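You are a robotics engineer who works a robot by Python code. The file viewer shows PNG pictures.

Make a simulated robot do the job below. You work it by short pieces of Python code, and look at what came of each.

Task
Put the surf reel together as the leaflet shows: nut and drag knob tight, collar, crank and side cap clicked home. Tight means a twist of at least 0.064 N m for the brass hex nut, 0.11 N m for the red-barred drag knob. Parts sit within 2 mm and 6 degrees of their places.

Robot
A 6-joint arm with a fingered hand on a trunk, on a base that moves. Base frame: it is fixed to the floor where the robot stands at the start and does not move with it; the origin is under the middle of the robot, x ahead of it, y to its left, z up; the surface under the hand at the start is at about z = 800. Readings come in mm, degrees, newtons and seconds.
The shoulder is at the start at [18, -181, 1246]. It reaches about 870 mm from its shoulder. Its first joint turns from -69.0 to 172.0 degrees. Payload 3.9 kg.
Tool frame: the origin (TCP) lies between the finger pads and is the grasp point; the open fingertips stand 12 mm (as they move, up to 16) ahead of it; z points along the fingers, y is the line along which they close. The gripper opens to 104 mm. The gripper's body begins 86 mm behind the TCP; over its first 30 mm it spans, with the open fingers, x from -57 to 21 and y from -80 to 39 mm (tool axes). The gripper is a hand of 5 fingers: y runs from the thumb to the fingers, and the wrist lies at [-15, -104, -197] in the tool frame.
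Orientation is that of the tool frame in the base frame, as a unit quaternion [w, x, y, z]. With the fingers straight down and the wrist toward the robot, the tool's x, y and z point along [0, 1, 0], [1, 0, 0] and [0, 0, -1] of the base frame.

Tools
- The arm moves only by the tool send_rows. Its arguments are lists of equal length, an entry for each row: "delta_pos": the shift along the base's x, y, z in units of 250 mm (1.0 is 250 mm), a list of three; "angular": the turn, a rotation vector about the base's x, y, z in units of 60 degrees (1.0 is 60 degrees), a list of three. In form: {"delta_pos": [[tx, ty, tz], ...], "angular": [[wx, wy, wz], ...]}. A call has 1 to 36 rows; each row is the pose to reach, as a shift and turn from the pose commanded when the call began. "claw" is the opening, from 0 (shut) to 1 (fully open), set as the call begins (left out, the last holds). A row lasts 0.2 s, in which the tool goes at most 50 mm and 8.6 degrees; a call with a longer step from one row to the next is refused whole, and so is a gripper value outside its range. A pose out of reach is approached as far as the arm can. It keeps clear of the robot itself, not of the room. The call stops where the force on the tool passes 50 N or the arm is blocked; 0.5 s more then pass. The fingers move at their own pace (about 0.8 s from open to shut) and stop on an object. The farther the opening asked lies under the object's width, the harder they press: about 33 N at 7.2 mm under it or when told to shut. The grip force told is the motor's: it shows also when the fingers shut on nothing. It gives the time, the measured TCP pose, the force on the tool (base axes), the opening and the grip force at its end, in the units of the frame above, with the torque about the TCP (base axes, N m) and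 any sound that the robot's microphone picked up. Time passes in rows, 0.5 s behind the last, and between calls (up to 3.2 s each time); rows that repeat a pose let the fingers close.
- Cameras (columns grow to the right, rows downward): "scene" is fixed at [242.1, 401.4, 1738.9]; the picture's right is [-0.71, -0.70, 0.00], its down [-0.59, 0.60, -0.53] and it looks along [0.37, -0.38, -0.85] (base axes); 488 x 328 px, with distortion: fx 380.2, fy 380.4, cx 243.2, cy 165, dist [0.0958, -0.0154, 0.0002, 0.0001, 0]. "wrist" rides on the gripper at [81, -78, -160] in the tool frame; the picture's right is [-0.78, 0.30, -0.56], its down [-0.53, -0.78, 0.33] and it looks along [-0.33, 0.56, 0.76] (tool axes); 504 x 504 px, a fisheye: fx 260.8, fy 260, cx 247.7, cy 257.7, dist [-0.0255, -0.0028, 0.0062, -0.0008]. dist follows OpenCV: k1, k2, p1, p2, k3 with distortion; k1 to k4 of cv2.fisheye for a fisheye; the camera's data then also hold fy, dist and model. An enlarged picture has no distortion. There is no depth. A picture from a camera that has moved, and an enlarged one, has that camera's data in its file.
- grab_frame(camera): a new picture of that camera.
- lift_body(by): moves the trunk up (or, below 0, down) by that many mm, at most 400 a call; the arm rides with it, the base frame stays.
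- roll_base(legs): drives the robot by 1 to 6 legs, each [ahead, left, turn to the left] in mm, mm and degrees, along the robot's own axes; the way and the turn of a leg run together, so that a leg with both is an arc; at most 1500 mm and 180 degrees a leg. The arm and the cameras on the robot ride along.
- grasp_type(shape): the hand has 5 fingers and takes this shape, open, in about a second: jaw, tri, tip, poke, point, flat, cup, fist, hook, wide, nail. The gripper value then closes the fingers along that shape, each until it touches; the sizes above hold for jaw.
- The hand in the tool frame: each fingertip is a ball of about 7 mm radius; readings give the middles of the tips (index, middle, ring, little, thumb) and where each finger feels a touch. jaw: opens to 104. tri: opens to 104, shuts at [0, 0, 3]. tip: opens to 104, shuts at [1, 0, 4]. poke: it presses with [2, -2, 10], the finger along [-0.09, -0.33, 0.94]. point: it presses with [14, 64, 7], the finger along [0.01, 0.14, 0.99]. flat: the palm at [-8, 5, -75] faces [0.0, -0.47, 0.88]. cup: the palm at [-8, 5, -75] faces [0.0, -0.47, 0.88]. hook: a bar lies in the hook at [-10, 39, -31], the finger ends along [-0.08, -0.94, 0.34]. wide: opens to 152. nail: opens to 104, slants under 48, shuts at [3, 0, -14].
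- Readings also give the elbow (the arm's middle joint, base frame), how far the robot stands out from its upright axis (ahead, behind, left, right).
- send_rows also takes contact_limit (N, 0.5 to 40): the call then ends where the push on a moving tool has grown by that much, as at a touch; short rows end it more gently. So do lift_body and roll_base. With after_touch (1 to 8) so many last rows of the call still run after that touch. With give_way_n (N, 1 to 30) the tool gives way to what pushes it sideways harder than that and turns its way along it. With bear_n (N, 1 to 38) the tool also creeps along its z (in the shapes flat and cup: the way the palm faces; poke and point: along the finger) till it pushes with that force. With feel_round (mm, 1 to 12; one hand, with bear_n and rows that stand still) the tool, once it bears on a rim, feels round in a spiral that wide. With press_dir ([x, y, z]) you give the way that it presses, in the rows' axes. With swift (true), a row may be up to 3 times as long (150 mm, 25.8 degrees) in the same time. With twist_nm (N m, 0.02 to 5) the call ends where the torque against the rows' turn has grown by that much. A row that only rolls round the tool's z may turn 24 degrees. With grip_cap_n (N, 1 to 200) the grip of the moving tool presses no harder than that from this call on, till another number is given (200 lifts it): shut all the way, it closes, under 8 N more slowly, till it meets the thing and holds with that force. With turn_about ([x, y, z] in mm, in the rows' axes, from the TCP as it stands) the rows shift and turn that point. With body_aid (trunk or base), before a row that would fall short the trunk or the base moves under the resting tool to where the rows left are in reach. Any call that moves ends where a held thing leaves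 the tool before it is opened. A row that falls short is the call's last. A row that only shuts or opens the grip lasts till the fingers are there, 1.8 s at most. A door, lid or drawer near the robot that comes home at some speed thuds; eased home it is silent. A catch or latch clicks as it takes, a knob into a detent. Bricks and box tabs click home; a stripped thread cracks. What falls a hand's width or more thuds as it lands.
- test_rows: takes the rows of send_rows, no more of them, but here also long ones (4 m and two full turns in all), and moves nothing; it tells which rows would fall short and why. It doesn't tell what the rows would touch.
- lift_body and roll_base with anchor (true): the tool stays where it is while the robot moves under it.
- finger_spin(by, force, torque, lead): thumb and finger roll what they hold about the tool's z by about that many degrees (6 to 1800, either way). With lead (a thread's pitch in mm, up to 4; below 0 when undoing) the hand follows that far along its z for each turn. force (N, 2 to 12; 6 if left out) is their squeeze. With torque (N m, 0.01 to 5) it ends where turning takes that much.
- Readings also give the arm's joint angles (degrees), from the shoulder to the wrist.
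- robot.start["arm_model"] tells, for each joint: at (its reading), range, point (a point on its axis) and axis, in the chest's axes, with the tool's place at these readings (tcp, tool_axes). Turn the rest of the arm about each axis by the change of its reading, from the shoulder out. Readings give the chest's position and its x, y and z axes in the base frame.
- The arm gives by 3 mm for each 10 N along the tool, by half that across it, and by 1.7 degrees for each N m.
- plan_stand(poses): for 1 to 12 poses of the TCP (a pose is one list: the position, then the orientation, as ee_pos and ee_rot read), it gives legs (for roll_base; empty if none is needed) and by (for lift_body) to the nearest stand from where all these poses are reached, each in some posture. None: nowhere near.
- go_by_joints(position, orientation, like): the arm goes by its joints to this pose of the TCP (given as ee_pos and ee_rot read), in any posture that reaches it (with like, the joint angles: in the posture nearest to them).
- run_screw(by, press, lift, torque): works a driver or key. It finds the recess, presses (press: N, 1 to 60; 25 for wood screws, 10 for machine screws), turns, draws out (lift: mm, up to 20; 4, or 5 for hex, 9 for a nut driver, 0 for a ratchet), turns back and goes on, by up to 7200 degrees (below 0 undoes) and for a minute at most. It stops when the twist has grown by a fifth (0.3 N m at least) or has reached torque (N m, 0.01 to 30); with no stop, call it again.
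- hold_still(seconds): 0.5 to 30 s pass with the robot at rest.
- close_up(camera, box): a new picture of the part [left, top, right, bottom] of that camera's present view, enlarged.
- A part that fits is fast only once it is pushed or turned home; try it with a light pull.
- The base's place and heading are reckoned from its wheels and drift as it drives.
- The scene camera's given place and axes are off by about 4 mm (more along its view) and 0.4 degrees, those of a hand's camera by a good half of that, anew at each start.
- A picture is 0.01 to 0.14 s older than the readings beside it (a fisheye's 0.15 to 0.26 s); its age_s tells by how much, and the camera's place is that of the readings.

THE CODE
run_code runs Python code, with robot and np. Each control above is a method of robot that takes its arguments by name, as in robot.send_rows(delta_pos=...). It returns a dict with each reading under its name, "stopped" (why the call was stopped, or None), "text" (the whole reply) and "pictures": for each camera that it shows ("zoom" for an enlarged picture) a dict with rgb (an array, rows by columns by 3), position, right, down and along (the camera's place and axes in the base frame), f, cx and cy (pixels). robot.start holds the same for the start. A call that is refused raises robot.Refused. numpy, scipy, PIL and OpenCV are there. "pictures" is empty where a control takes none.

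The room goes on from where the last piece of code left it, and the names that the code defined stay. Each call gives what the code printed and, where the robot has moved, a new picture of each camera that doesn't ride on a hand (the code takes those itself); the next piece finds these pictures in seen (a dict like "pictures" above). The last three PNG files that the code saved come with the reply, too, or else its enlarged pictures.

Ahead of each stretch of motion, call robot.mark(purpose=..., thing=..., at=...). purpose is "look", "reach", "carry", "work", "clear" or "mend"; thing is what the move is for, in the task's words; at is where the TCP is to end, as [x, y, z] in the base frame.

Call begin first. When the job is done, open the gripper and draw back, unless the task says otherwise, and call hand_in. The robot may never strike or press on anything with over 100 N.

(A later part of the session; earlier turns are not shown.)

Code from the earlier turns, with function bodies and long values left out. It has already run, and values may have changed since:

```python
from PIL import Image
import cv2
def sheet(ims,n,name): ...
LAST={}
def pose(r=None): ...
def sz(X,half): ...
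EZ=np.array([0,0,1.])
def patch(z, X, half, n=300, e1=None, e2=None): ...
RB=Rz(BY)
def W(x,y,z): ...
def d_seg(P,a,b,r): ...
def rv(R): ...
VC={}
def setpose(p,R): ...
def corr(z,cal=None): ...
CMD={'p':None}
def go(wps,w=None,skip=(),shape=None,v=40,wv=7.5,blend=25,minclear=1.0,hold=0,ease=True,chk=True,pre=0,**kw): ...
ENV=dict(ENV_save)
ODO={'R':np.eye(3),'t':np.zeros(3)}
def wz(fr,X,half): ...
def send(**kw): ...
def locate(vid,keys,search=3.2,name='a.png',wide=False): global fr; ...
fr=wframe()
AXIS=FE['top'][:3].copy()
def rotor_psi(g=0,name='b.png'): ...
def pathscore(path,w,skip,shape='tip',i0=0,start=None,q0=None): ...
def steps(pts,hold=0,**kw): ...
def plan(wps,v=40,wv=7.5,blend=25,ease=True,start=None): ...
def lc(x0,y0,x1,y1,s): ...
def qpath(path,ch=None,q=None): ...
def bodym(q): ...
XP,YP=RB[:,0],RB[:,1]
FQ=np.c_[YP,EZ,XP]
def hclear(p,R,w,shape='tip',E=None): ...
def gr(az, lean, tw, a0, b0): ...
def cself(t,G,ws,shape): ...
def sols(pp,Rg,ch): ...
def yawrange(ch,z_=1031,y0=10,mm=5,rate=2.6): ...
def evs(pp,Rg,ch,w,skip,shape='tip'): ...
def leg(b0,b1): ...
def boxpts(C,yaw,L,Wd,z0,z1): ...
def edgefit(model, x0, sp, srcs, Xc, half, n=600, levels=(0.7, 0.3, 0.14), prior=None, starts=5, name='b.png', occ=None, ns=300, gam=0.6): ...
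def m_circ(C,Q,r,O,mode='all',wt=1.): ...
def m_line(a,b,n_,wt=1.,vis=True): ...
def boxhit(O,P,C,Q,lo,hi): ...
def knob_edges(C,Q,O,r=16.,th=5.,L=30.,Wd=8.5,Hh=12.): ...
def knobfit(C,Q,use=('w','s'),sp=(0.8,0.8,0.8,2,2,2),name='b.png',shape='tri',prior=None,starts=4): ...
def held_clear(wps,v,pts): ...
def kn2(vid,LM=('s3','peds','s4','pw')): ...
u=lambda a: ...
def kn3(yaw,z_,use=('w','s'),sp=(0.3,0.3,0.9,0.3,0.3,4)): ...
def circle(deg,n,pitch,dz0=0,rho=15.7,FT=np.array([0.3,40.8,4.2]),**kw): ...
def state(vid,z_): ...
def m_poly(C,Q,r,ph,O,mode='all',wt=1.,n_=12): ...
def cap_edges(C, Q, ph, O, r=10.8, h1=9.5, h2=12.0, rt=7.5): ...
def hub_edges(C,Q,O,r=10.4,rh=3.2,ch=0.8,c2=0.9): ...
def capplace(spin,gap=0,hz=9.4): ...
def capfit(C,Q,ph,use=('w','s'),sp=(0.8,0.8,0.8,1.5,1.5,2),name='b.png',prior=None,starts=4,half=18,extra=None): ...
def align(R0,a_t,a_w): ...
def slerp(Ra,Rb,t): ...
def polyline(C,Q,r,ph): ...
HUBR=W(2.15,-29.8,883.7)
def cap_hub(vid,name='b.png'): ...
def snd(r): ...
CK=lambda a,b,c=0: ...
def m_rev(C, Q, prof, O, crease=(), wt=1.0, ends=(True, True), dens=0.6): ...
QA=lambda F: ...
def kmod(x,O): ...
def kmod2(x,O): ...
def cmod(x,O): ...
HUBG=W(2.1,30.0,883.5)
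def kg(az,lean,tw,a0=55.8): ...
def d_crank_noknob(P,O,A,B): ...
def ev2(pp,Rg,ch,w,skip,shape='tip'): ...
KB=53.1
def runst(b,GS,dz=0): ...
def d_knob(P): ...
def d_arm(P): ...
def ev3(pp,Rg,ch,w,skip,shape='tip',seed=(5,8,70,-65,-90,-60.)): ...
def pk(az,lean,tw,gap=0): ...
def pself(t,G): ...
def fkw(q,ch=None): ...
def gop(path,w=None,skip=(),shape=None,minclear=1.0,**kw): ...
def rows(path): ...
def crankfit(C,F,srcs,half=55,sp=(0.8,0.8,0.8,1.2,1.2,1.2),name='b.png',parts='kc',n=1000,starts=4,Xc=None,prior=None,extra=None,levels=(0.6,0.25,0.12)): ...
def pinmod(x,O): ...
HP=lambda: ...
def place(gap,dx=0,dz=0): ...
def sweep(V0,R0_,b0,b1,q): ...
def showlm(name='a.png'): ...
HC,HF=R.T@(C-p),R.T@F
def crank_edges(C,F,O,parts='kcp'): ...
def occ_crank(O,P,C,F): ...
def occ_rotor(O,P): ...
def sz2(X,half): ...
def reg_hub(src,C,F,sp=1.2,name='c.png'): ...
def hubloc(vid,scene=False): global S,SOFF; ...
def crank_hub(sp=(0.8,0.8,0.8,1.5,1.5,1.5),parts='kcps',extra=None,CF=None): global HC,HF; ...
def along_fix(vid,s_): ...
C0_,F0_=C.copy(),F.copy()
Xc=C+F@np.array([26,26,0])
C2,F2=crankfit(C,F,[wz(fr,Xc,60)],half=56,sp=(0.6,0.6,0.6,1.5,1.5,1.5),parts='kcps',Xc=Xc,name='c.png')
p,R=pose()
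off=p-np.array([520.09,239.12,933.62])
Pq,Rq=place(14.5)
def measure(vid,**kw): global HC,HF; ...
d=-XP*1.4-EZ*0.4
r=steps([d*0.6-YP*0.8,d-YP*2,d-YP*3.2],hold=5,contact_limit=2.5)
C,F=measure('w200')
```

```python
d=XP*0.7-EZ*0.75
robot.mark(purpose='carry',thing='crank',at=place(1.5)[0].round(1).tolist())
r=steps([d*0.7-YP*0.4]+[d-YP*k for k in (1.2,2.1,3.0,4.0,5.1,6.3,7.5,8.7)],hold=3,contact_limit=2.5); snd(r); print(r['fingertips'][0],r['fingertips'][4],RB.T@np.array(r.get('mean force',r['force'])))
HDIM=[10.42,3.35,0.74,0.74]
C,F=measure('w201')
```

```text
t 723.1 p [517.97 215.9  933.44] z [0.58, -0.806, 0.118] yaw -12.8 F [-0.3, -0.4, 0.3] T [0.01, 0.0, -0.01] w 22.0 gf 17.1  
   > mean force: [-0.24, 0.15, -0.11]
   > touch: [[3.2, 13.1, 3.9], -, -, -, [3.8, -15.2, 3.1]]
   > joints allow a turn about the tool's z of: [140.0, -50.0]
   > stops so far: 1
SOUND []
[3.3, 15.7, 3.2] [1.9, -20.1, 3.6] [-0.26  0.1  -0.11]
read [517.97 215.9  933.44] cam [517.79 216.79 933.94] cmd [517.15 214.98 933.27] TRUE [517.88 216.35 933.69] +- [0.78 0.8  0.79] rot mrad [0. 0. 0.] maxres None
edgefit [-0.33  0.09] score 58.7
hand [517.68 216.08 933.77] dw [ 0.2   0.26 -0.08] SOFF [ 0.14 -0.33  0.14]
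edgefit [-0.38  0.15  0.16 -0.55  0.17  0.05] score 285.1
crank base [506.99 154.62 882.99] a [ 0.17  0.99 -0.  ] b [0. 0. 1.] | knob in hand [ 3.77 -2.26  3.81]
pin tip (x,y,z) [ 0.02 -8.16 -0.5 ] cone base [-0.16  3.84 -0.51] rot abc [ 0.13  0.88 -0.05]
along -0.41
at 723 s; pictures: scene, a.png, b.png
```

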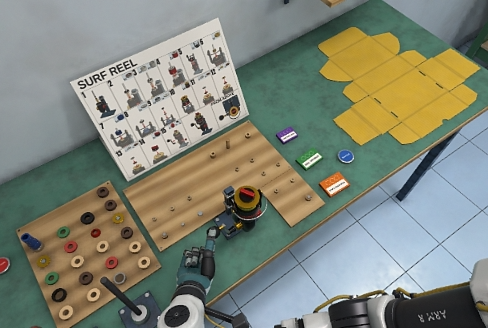

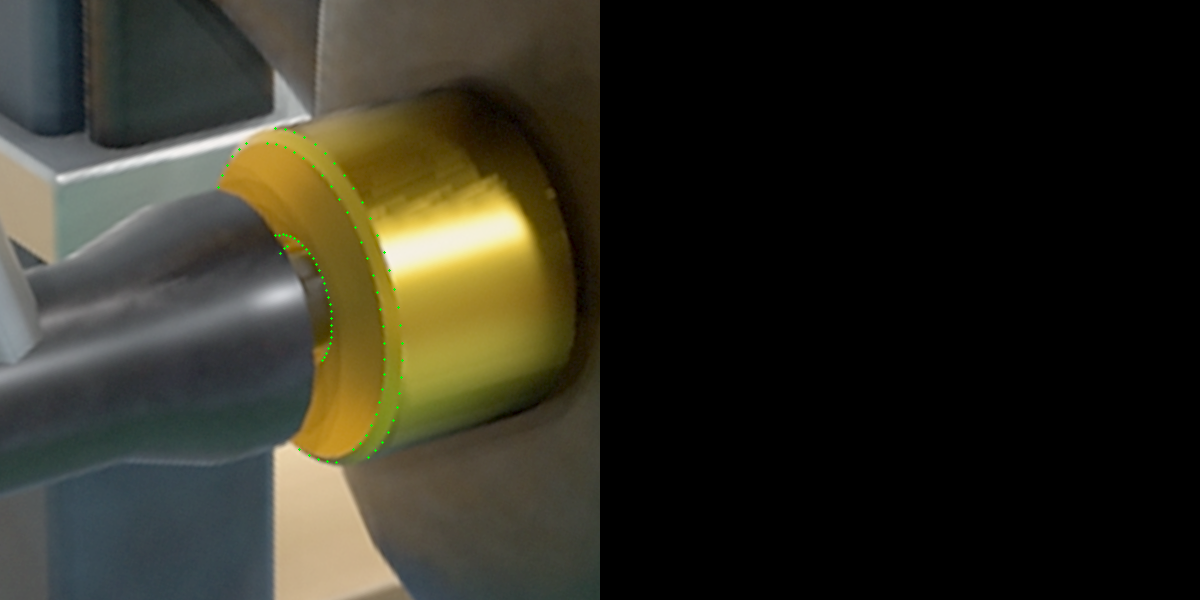

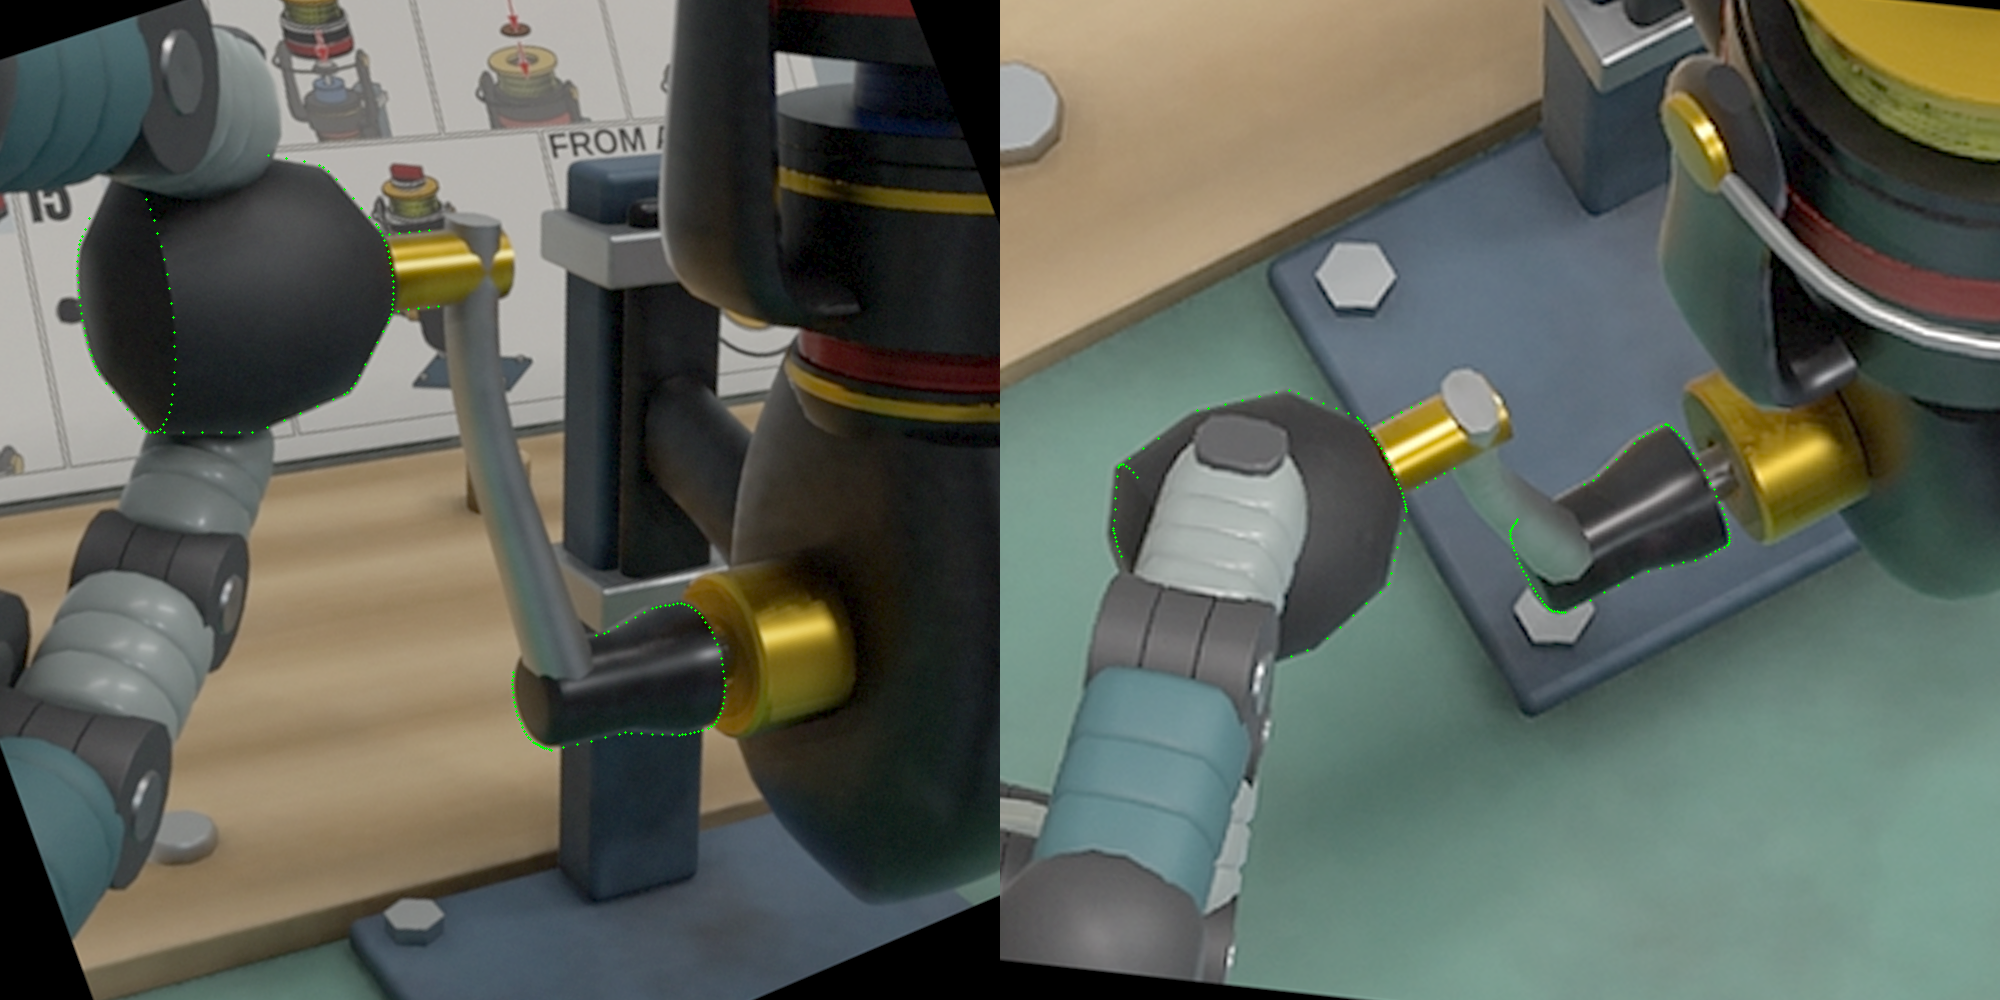

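```python
robot.mark(purpose='work',thing='crank (push home)',at=place(0)[0].round(1).tolist())
d=EZ*0.3
r=steps([d-YP*k for k in (0.9,1.9,2.8,3.6,4.3,5.0,5.7,6.4,7.0)],hold=2,contact_limit=5); snd(r); print(r['fingertips'][0],r['fingertips'][4],RB.T@np.array(r.get('mean force',r['force'])),RB.T@np.array(r['torque']))
HC_,HF_=HC.copy(),HF.copy(); p,R=hubloc('w202'); C,F=crank_hub(sp=(0.8,0.8,0.8,1.5,2,2.5))
```

```text
t 725.5 p [517.09 210.9  933.84] z [0.581, -0.806, 0.115] yaw -11.9 F [1.5, 4.1, -0.6] T [-0.01, -0.03, 0.01] w 22.1 gf 16.7  
   > mean force: [1.03, 3.66, 0.29]
   > touch: [[3.6, 13.4, 3.4], -, -, -, [3.3, -15.0, 2.9]]
   > joints allow a turn about the tool's z of: [140.0, -50.0]
   > heard: snap
   > stops so far: 1
SOUND ['heard: snap']
[1.6, 15.7, 3.6] [1.9, -20.1, 3.6] [0.35 3.79 0.29] [-0.   -0.03  0.01]
read [517.09 210.9  933.84] cam [517.28 211.18 934.82] cmd [515.91 208.09 933.57] TRUE [517.18 211.04 934.33] +- [0.78 0.78 0.81] rot mrad [0. 0. 0.] maxres None
edgefit [ 0.19 -0.36] score 53.8
hand [517.2  211.29 934.  ] dw [-0.02 -0.24  0.33] SOFF [ 0.14 -0.33  0.14]
edgefit [ 0.5   0.31  0.01 -0.1  -0.44  0.12] score 241.8
crank base [506.74 150.3  883.11] a [0.17 0.98 0.  ] b [-0. -0.  1.] | knob in hand [ 3.19 -2.2   3.85]
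pin tip (x,y,z) [  0.47 -12.46  -0.4 ] cone base [ 0.37 -0.46 -0.39] rot abc [0.01 0.47 0.08]
at 726 s; pictures: scene, a.png, b.png
```

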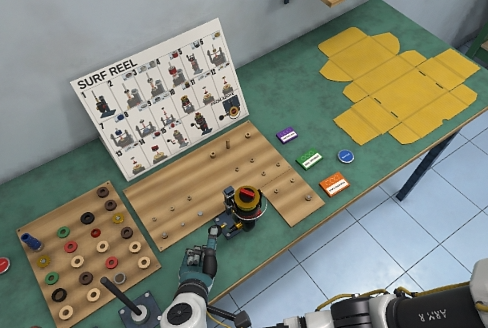

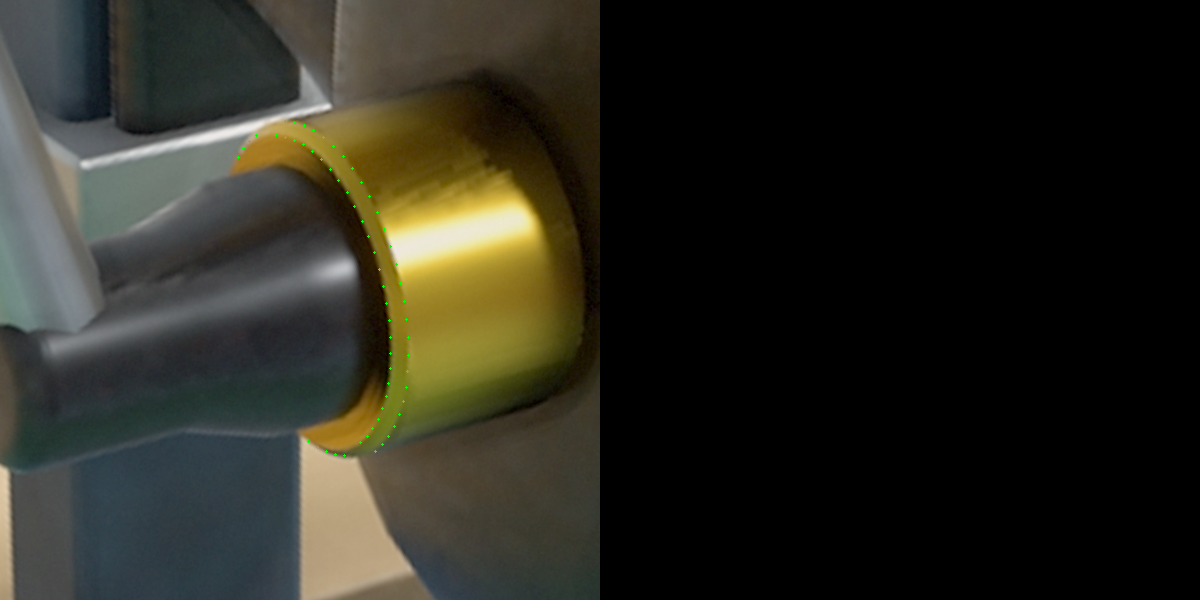

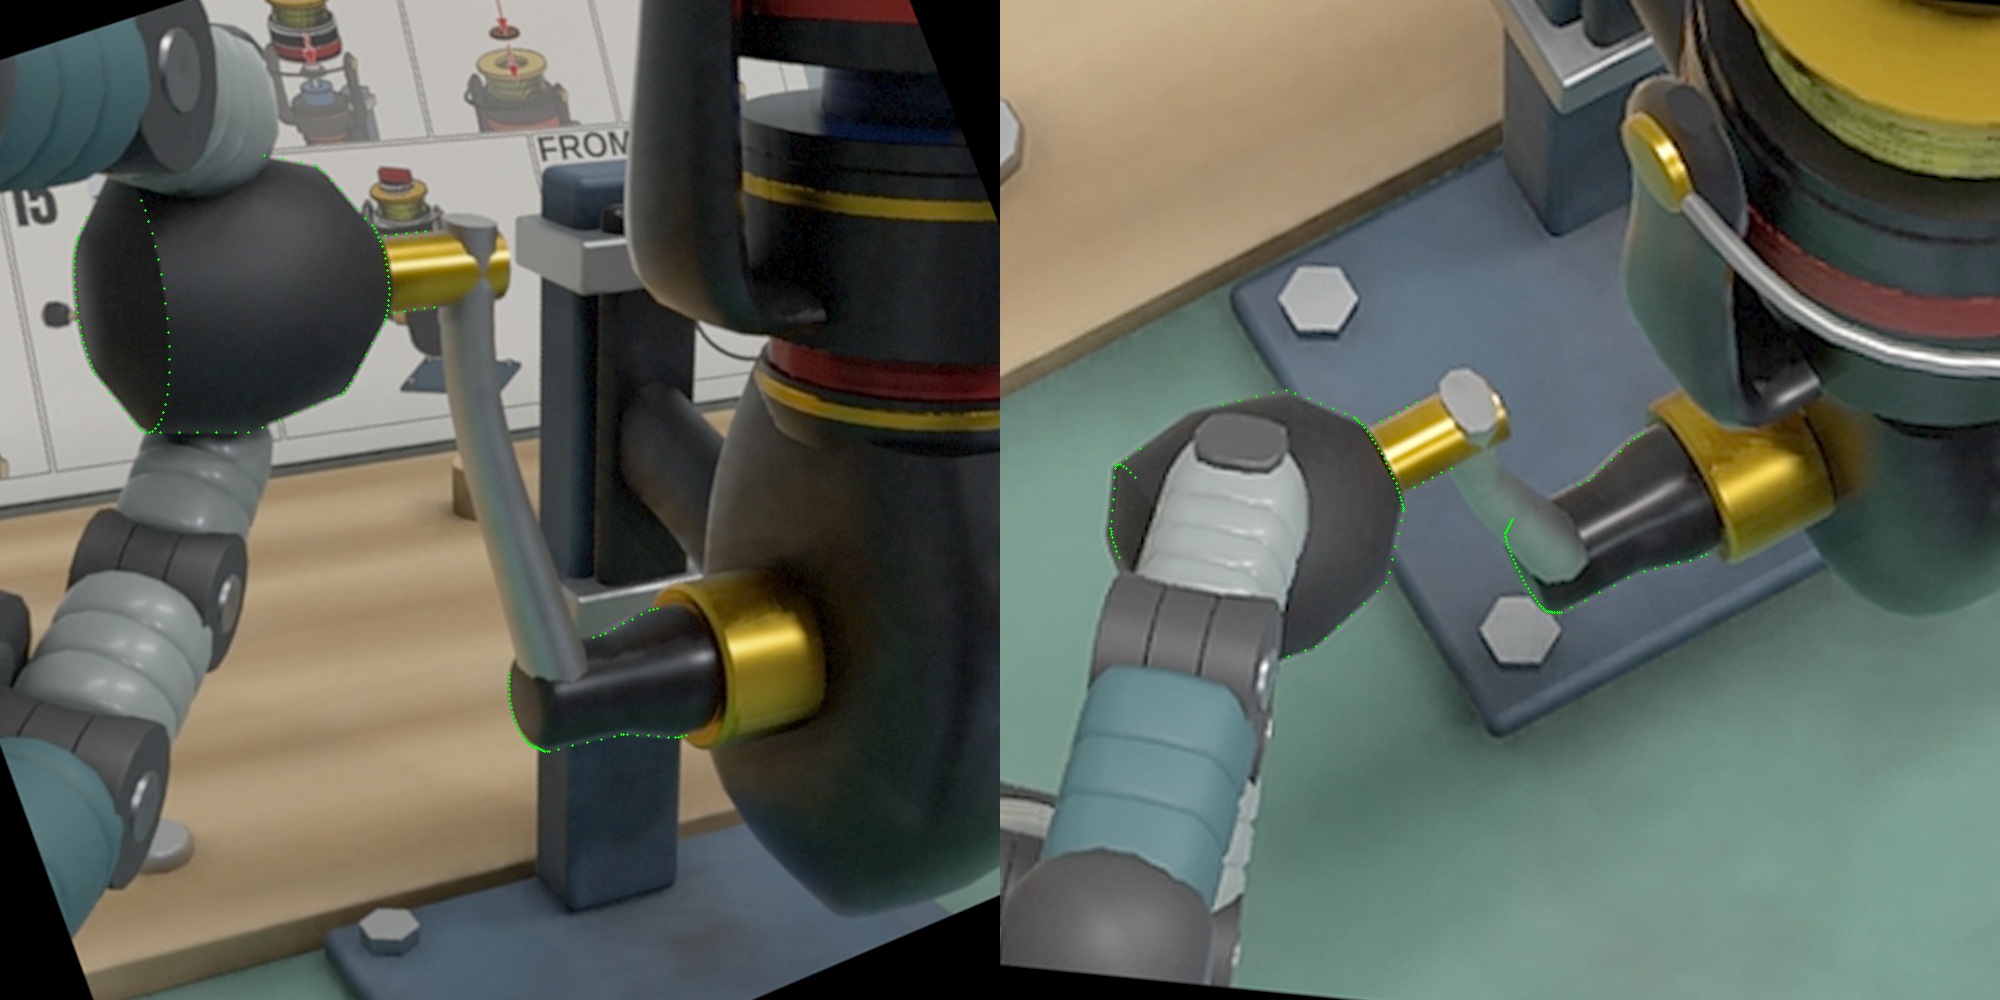

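```python
p0=pose()[0].copy()
robot.mark(purpose='work',thing='crank (light test pull)',at=(p0+YP*2).round(1).tolist())
r=steps([YP*0.4,YP*0.8],hold=2,claw=0.0,grip_cap_n=1.0); snd(r); print(RB.T@np.array(r['mean force']))
if 'pop' not in r['text']:
    r=send(delta_pos=[[0,0,0]]*6,angular=[[0,0,0]]*6,bear_n=1.2,press_dir=(ODO['R'].T@YP).tolist()); snd(r)
    print(RB.T@np.array(r['mean force']),RB.T@np.array(r['force']),RB.T@(pose()[0]-p0), r['fingertips'][0], r['fingertips'][4])
Cs,Fs=C.copy(),F.copy(); p,R=hubloc('w203'); C,F=crank_hub(sp=(0.6,0.6,0.6,1,1,1),CF=(Cs,Fs))
```

```text
t 726.8 p [516.29 209.39 933.54] z [0.583, -0.804, 0.116] yaw -12.8 F [-1.3, 2.2, -0.3] T [-0.04, -0.01, -0.01] w 24.1 gf 0.6  
   > mean force: [-1.44, 2.39, -0.65]
   > touch: [[0.6, 13.4, 3.6], -, -, -, [0.2, -14.7, 3.9]]
   > joints allow a turn about the tool's z of: [140.0, -50.0]
   > stops so far: 1
SOUND []
[-1.85  2.09 -0.65]
t 728.5 p [517.58 213.3  932.84] z [0.582, -0.805, 0.115] yaw -12.1 F [0.1, -1.5, -1.1] T [0.0, 0.02, 0.02] w 22.5 gf 1.0  
   > mean force: [-1.0, -0.13, -1.26]
   > touch: [[0.2, 12.0, 5.1], -, -, -, [0.4, -14.8, 3.6]]
   > joints allow a turn about the tool's z of: [140.0, -50.0]
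   > stops so far: 1
SOUND []
[-0.96 -0.31 -1.26] [ 0.37 -1.46 -1.1 ] [ 0.01  2.05 -1.16] [0.8, 18.2, 4.5] [0.6, -21.9, 3.0]
read [517.58 213.3  932.84] cam [518.   212.8  935.53] cmd [517.58 213.3  932.84] TRUE [517.79 213.05 934.18] +- [0.78 0.79 0.99] rot mrad [0. 0. 0.] maxres None
edgefit [-0.57 -0.01] score 55.2
hand [517.4  212.63 934.17] dw [0.39 0.42 0.01] SOFF [ 0.14 -0.33  0.14]
edgefit [-0.02  0.04 -0.05 -0.07 -0.02 -0.01] score 241.4
crank base [506.76 150.32 883.07] a [0.17 0.98 0.  ] b [-0. -0.  1.] | knob in hand [ 4.16 -1.97  4.76]
pin tip (x,y,z) [  0.49 -12.43  -0.44] cone base [ 0.39 -0.43 -0.43] rot abc [-0.06  0.45  0.07]
at 728 s; pictures: scene, a.png, b.png
```

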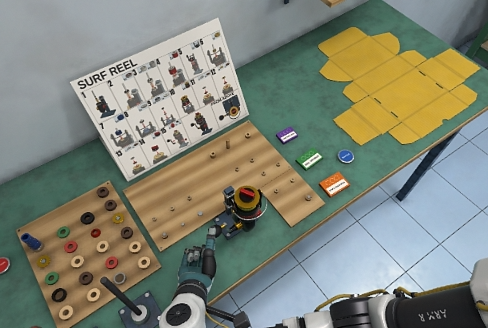

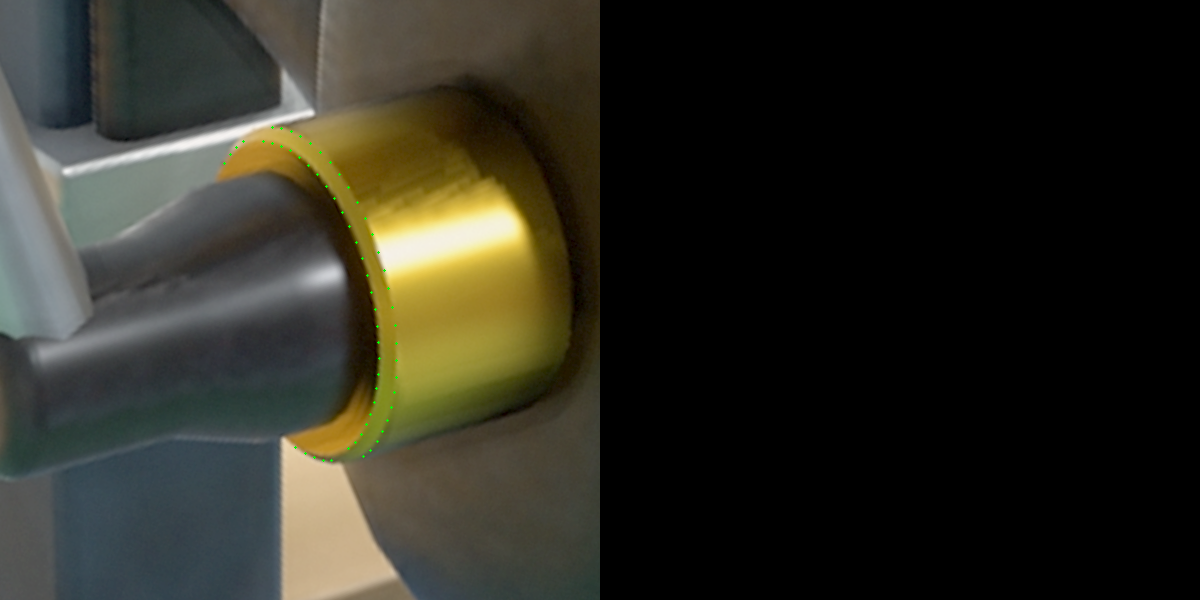

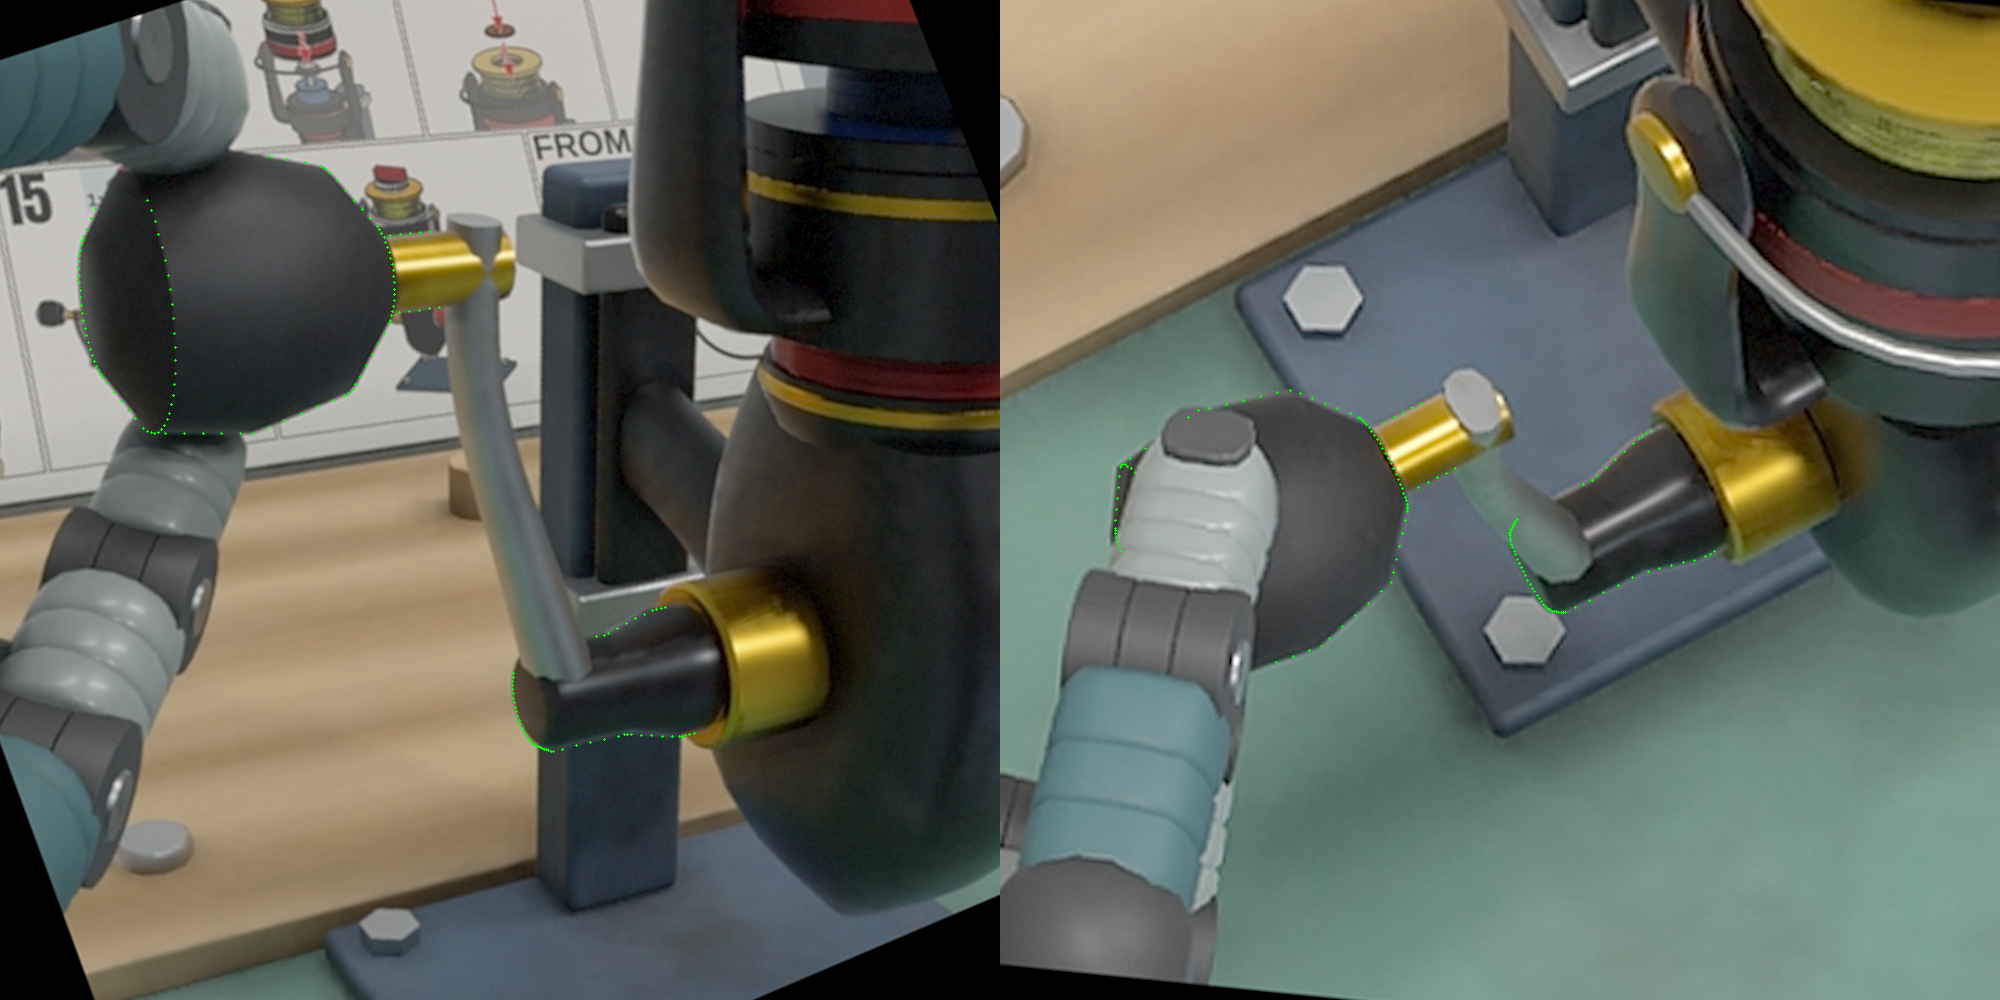

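```python
ENV['crank_on']=lambda P:(lambda L:np.minimum(np.minimum(d_knob(L),d_arm(L)),d_seg(L,(2,0,0),(16,0,0),7.5)))((P-HUBG)@FQ)
p,R=pose(); best=[]
for back in (70,):
  for e in [(-60,40,60),(-50,50,80),(-70,30,90),(-40,60,100),(-60,60,120)]:
    wps=[(p-R[:,2]*35,R,20),(p+XP*e[0]*1.0+YP*(e[1]+20)+EZ*e[2],R)]
    path=plan(wps,30); qs=qpath(path); print(e,pathscore(path,104,(),i0=2),[round(bodym(q)) for q in qs][-1],qs[-1].round())
```

```text
(-60, 40, 60) {'n': 6, 'dq': 3, 'tot': 21, 'err': np.float64(0.2), 'mm': np.float64(13.1), 'cl': (40.2, 'crank_on', 'fing0', 2)} 5 [  22.   -5.   68.  -63. -102.  -76.]
(-50, 50, 80) {'n': 7, 'dq': 3, 'tot': 23, 'err': np.float64(0.2), 'mm': np.float64(12.1), 'cl': (37.7, 'crank_on', 'fing0', 2)} 5 [  25.   -4.   67.  -63. -103.  -78.]
(-70, 30, 90) {'n': 7, 'dq': 5, 'tot': 30, 'err': np.float64(0.1), 'mm': np.float64(10.3), 'cl': (33.7, 'crank_on', 'fing0', 3)} 4 [  20.   -6.   76.  -66. -105.  -82.]
(-40, 60, 100) {'n': 8, 'dq': 3, 'tot': 25, 'err': np.float64(0.2), 'mm': np.float64(11.2), 'cl': (35.9, 'crank_on', 'fing0', 3)} 6 [  28.   -4.   66.  -63. -104.  -80.]
(-60, 60, 120) {'n': 8, 'dq': 3, 'tot': 31, 'err': np.float64(0.2), 'mm': np.float64(8.8), 'cl': (35.0, 'crank_on', 'fing0', 2)} 4 [  27.   -6.   71.  -66. -106.  -84.]
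at 728 s; pictures: none, as the robot has not moved
```

```python
END=p-XP*45+YP*70+EZ*70
robot.mark(purpose='clear',thing='crank',at=END.round(1).tolist())
r=go([(p-R[:,2]*35,R,20),(END,R)],w=104,v=28,pre=2,hold=2,grip_cap_n=200); snd(r)
S=robot.grab_frame(camera='scene')['pictures']['scene']; p,R=locate('w204',[])
Xr=W(5,15,935)
a=np.asarray(wz(fr,Xr,125)['rgb']).astype(np.uint8); b=np.asarray(sz(Xr,110)['rgb']).astype(np.uint8)
zr=wz(fr,Xr,135); O=corr(zr)['position']; d=(Xr-O)/np.linalg.norm(Xr-O); e1=np.cross(d,EZ); e1/=np.linalg.norm(e1); e2=np.cross(d,e1)
im=patch(zr,Xr,125,1100,e1,e2); Image.fromarray((255*(im/255.)**0.65).astype(np.uint8)).save('b.png')
Image.fromarray(cv2.resize((255*(b/255.)**0.7).astype(np.uint8),None,fx=2.6,fy=2.6,interpolation=cv2.INTER_CUBIC)).save('c.png')
```

```text
rows 11 clear [(20.0, 'crank_on', 'curl1', 0), (41.9, 'rotor_on', 'thumb', 0), (53.2, 'hubs', 'fing0', 0), (53.3, 'rod', 'palm', 8)] jmargin 13.2 ikerr 0.2 dq 2
t 735.6 p [ 486.95  289.71 1004.84] z [0.583, -0.804, 0.114] yaw -12.4 F [0.8, -0.5, -0.9] T [0.01, -0.02, -0.01] w 94.0 gf 0.0  
   > mean force: [0.19, -0.01, 0.17]
   > joints allow a turn about the tool's z of: [160.0, -30.0]
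   > stops so far: 1
   err [1.17 0.1  0.67] [-0.04  0.08  0.11]
SOUND []
read [ 486.95  289.71 1004.84] cam [ 485.85  290.33 1005.17] cmd [ 485.96  290.27 1002.84] TRUE [ 486.4   290.02 1005.01] +- [0.81 0.79 0.78] rot mrad [0. 0. 0.] maxres None
at 736 s; pictures: scene, b.png, c.png
```

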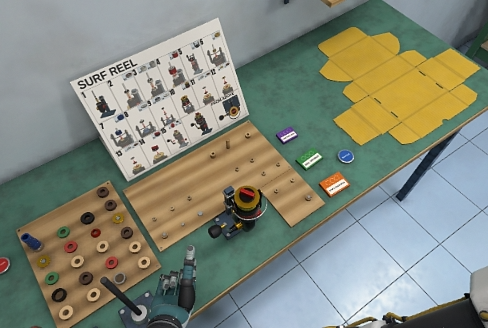

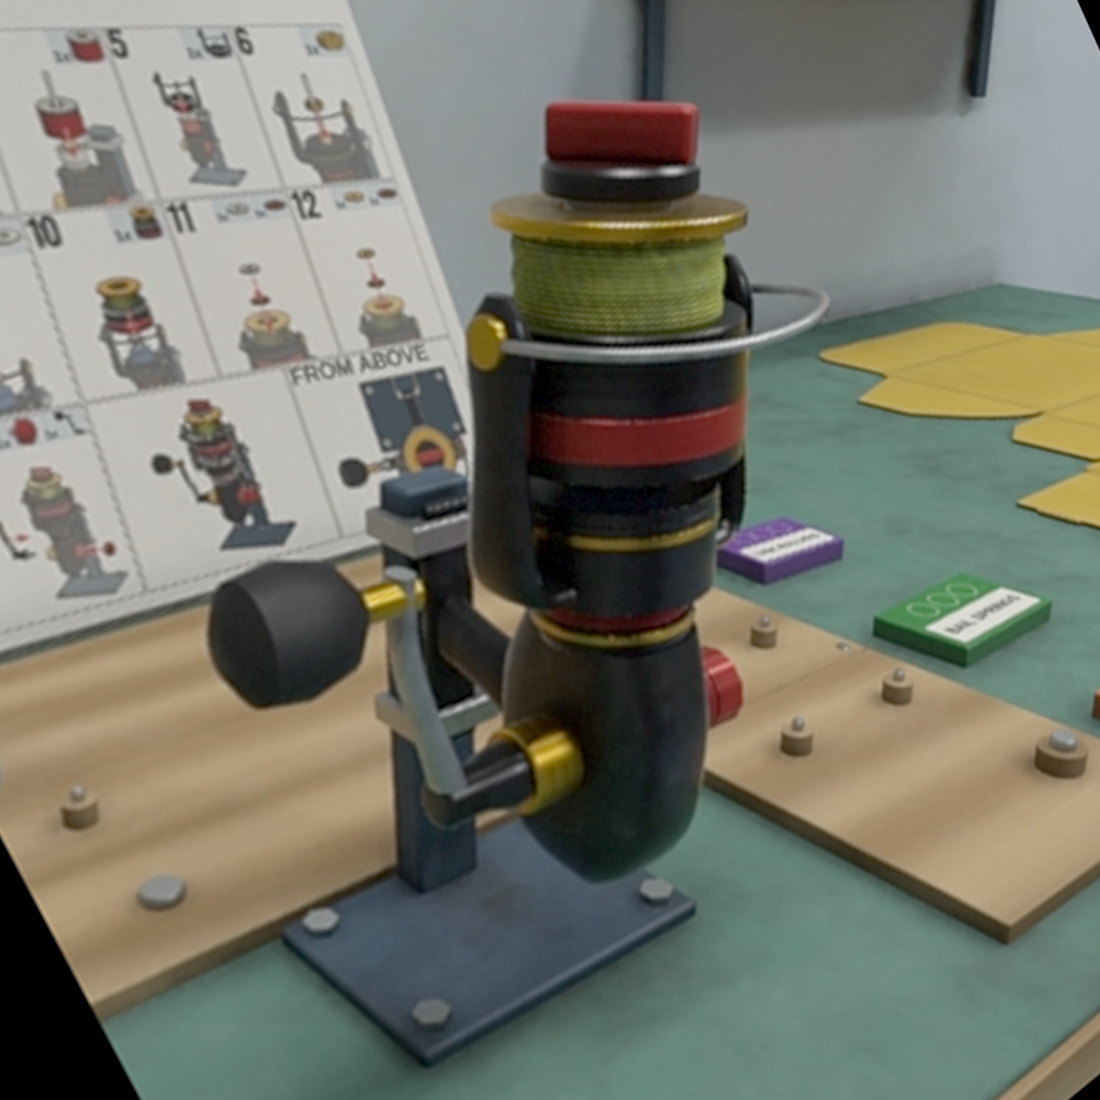

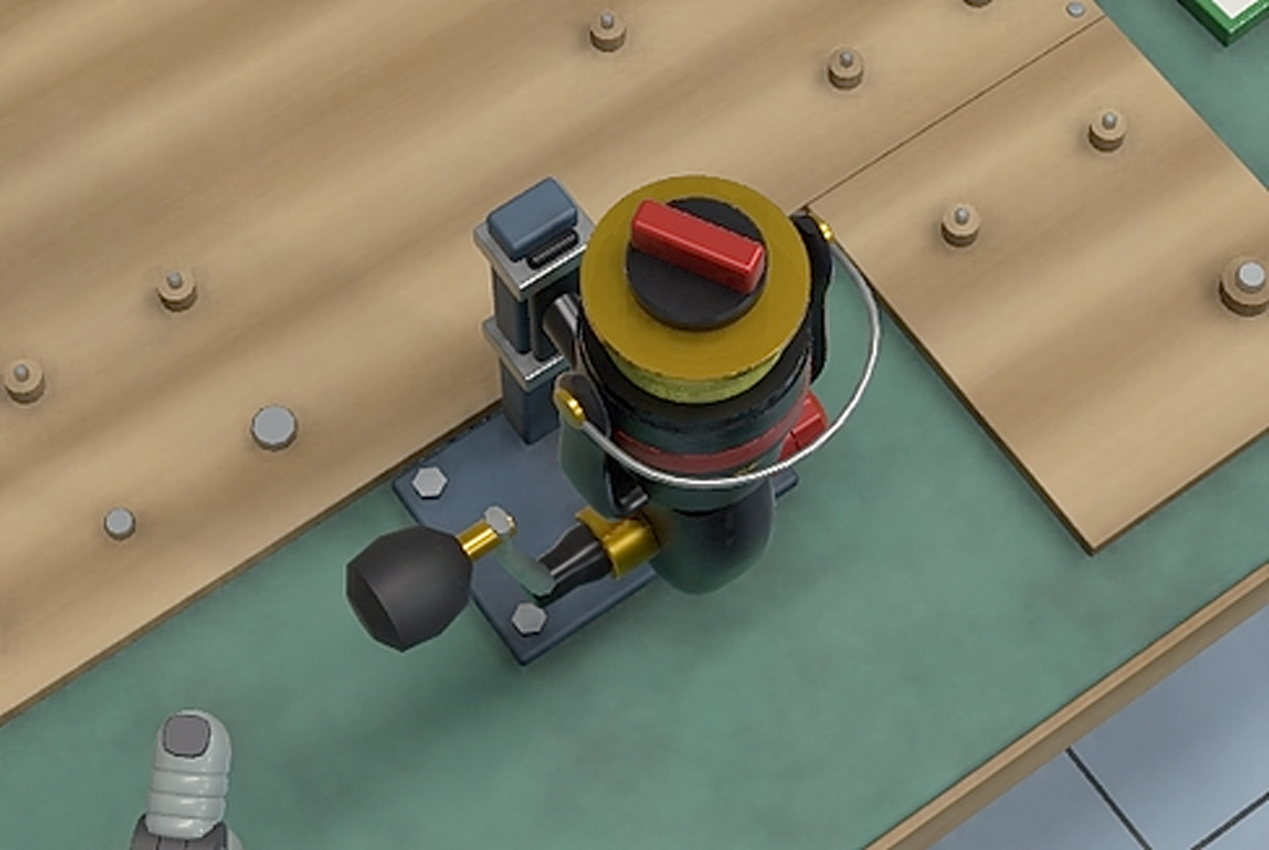

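```python
rotor_psi(2,None)
HC,HF=R.T@(Cs-p),R.T@Fs
p,R=hubloc('w204'); C,F=crank_hub(sp=(0.6,0.6,0.6,1,1,1),CF=(Cs,Fs))
def vw(z,X,half,n=600):
    O=corr(z)['position']; d=(X-O)/np.linalg.norm(X-O); e1=np.cross(d,EZ); e1/=np.linalg.norm(e1); e2=np.cross(d,e1); return (255*(patch(z,X,half,n,e1,e2)/255.)**0.6).astype(np.uint8)
Xk=np.r_[AXIS[:2],1015]; Xm=np.r_[AXIS[:2],945]
ims=[vw(wz(fr,Xk,40),Xk,34),cv2.resize(lc(1070,830,1190,950,3),(600,600)),vw(wz(fr,Xm,55),Xm,48),vw(wz(fr,HUBR-YP*4,26),HUBR-YP*4,22),vw(sz(HUBR-YP*4,26),HUBR-YP*4,22),cv2.resize(lc(1050,900,1220,1070,3),(600,600))]
sheet(ims,3,'c.png')
```

```text
rotor psi 2.9 rho 38.31
read [ 486.4   290.02 1005.01] cam [ 485.84  290.21 1004.97] cmd [ 485.96  290.27 1002.84] TRUE [ 486.12  290.12 1004.99] +- [0.79 0.78 0.78] rot mrad [0. 0. 0.] maxres None
edgefit [-0.02 -0.73] score 49.3
hand [ 485.87  290.38 1004.35] dw [ 0.25 -0.27  0.63] SOFF [ 0.14 -0.33  0.14]
edgefit [-0.05  0.36 -0.09 -0.22 -0.06 -0.02] score 288.7
crank base [506.82 150.61 883.05] a [0.17 0.98 0.  ] b [-0. -0.  1.] | knob in hand [32.   74.76 77.26]
pin tip (x,y,z) [  0.49 -12.14  -0.46] cone base [ 0.4  -0.14 -0.45] rot abc [-0.21  0.41  0.06]
at 743 s; pictures: a.png, b.png, c.png
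```

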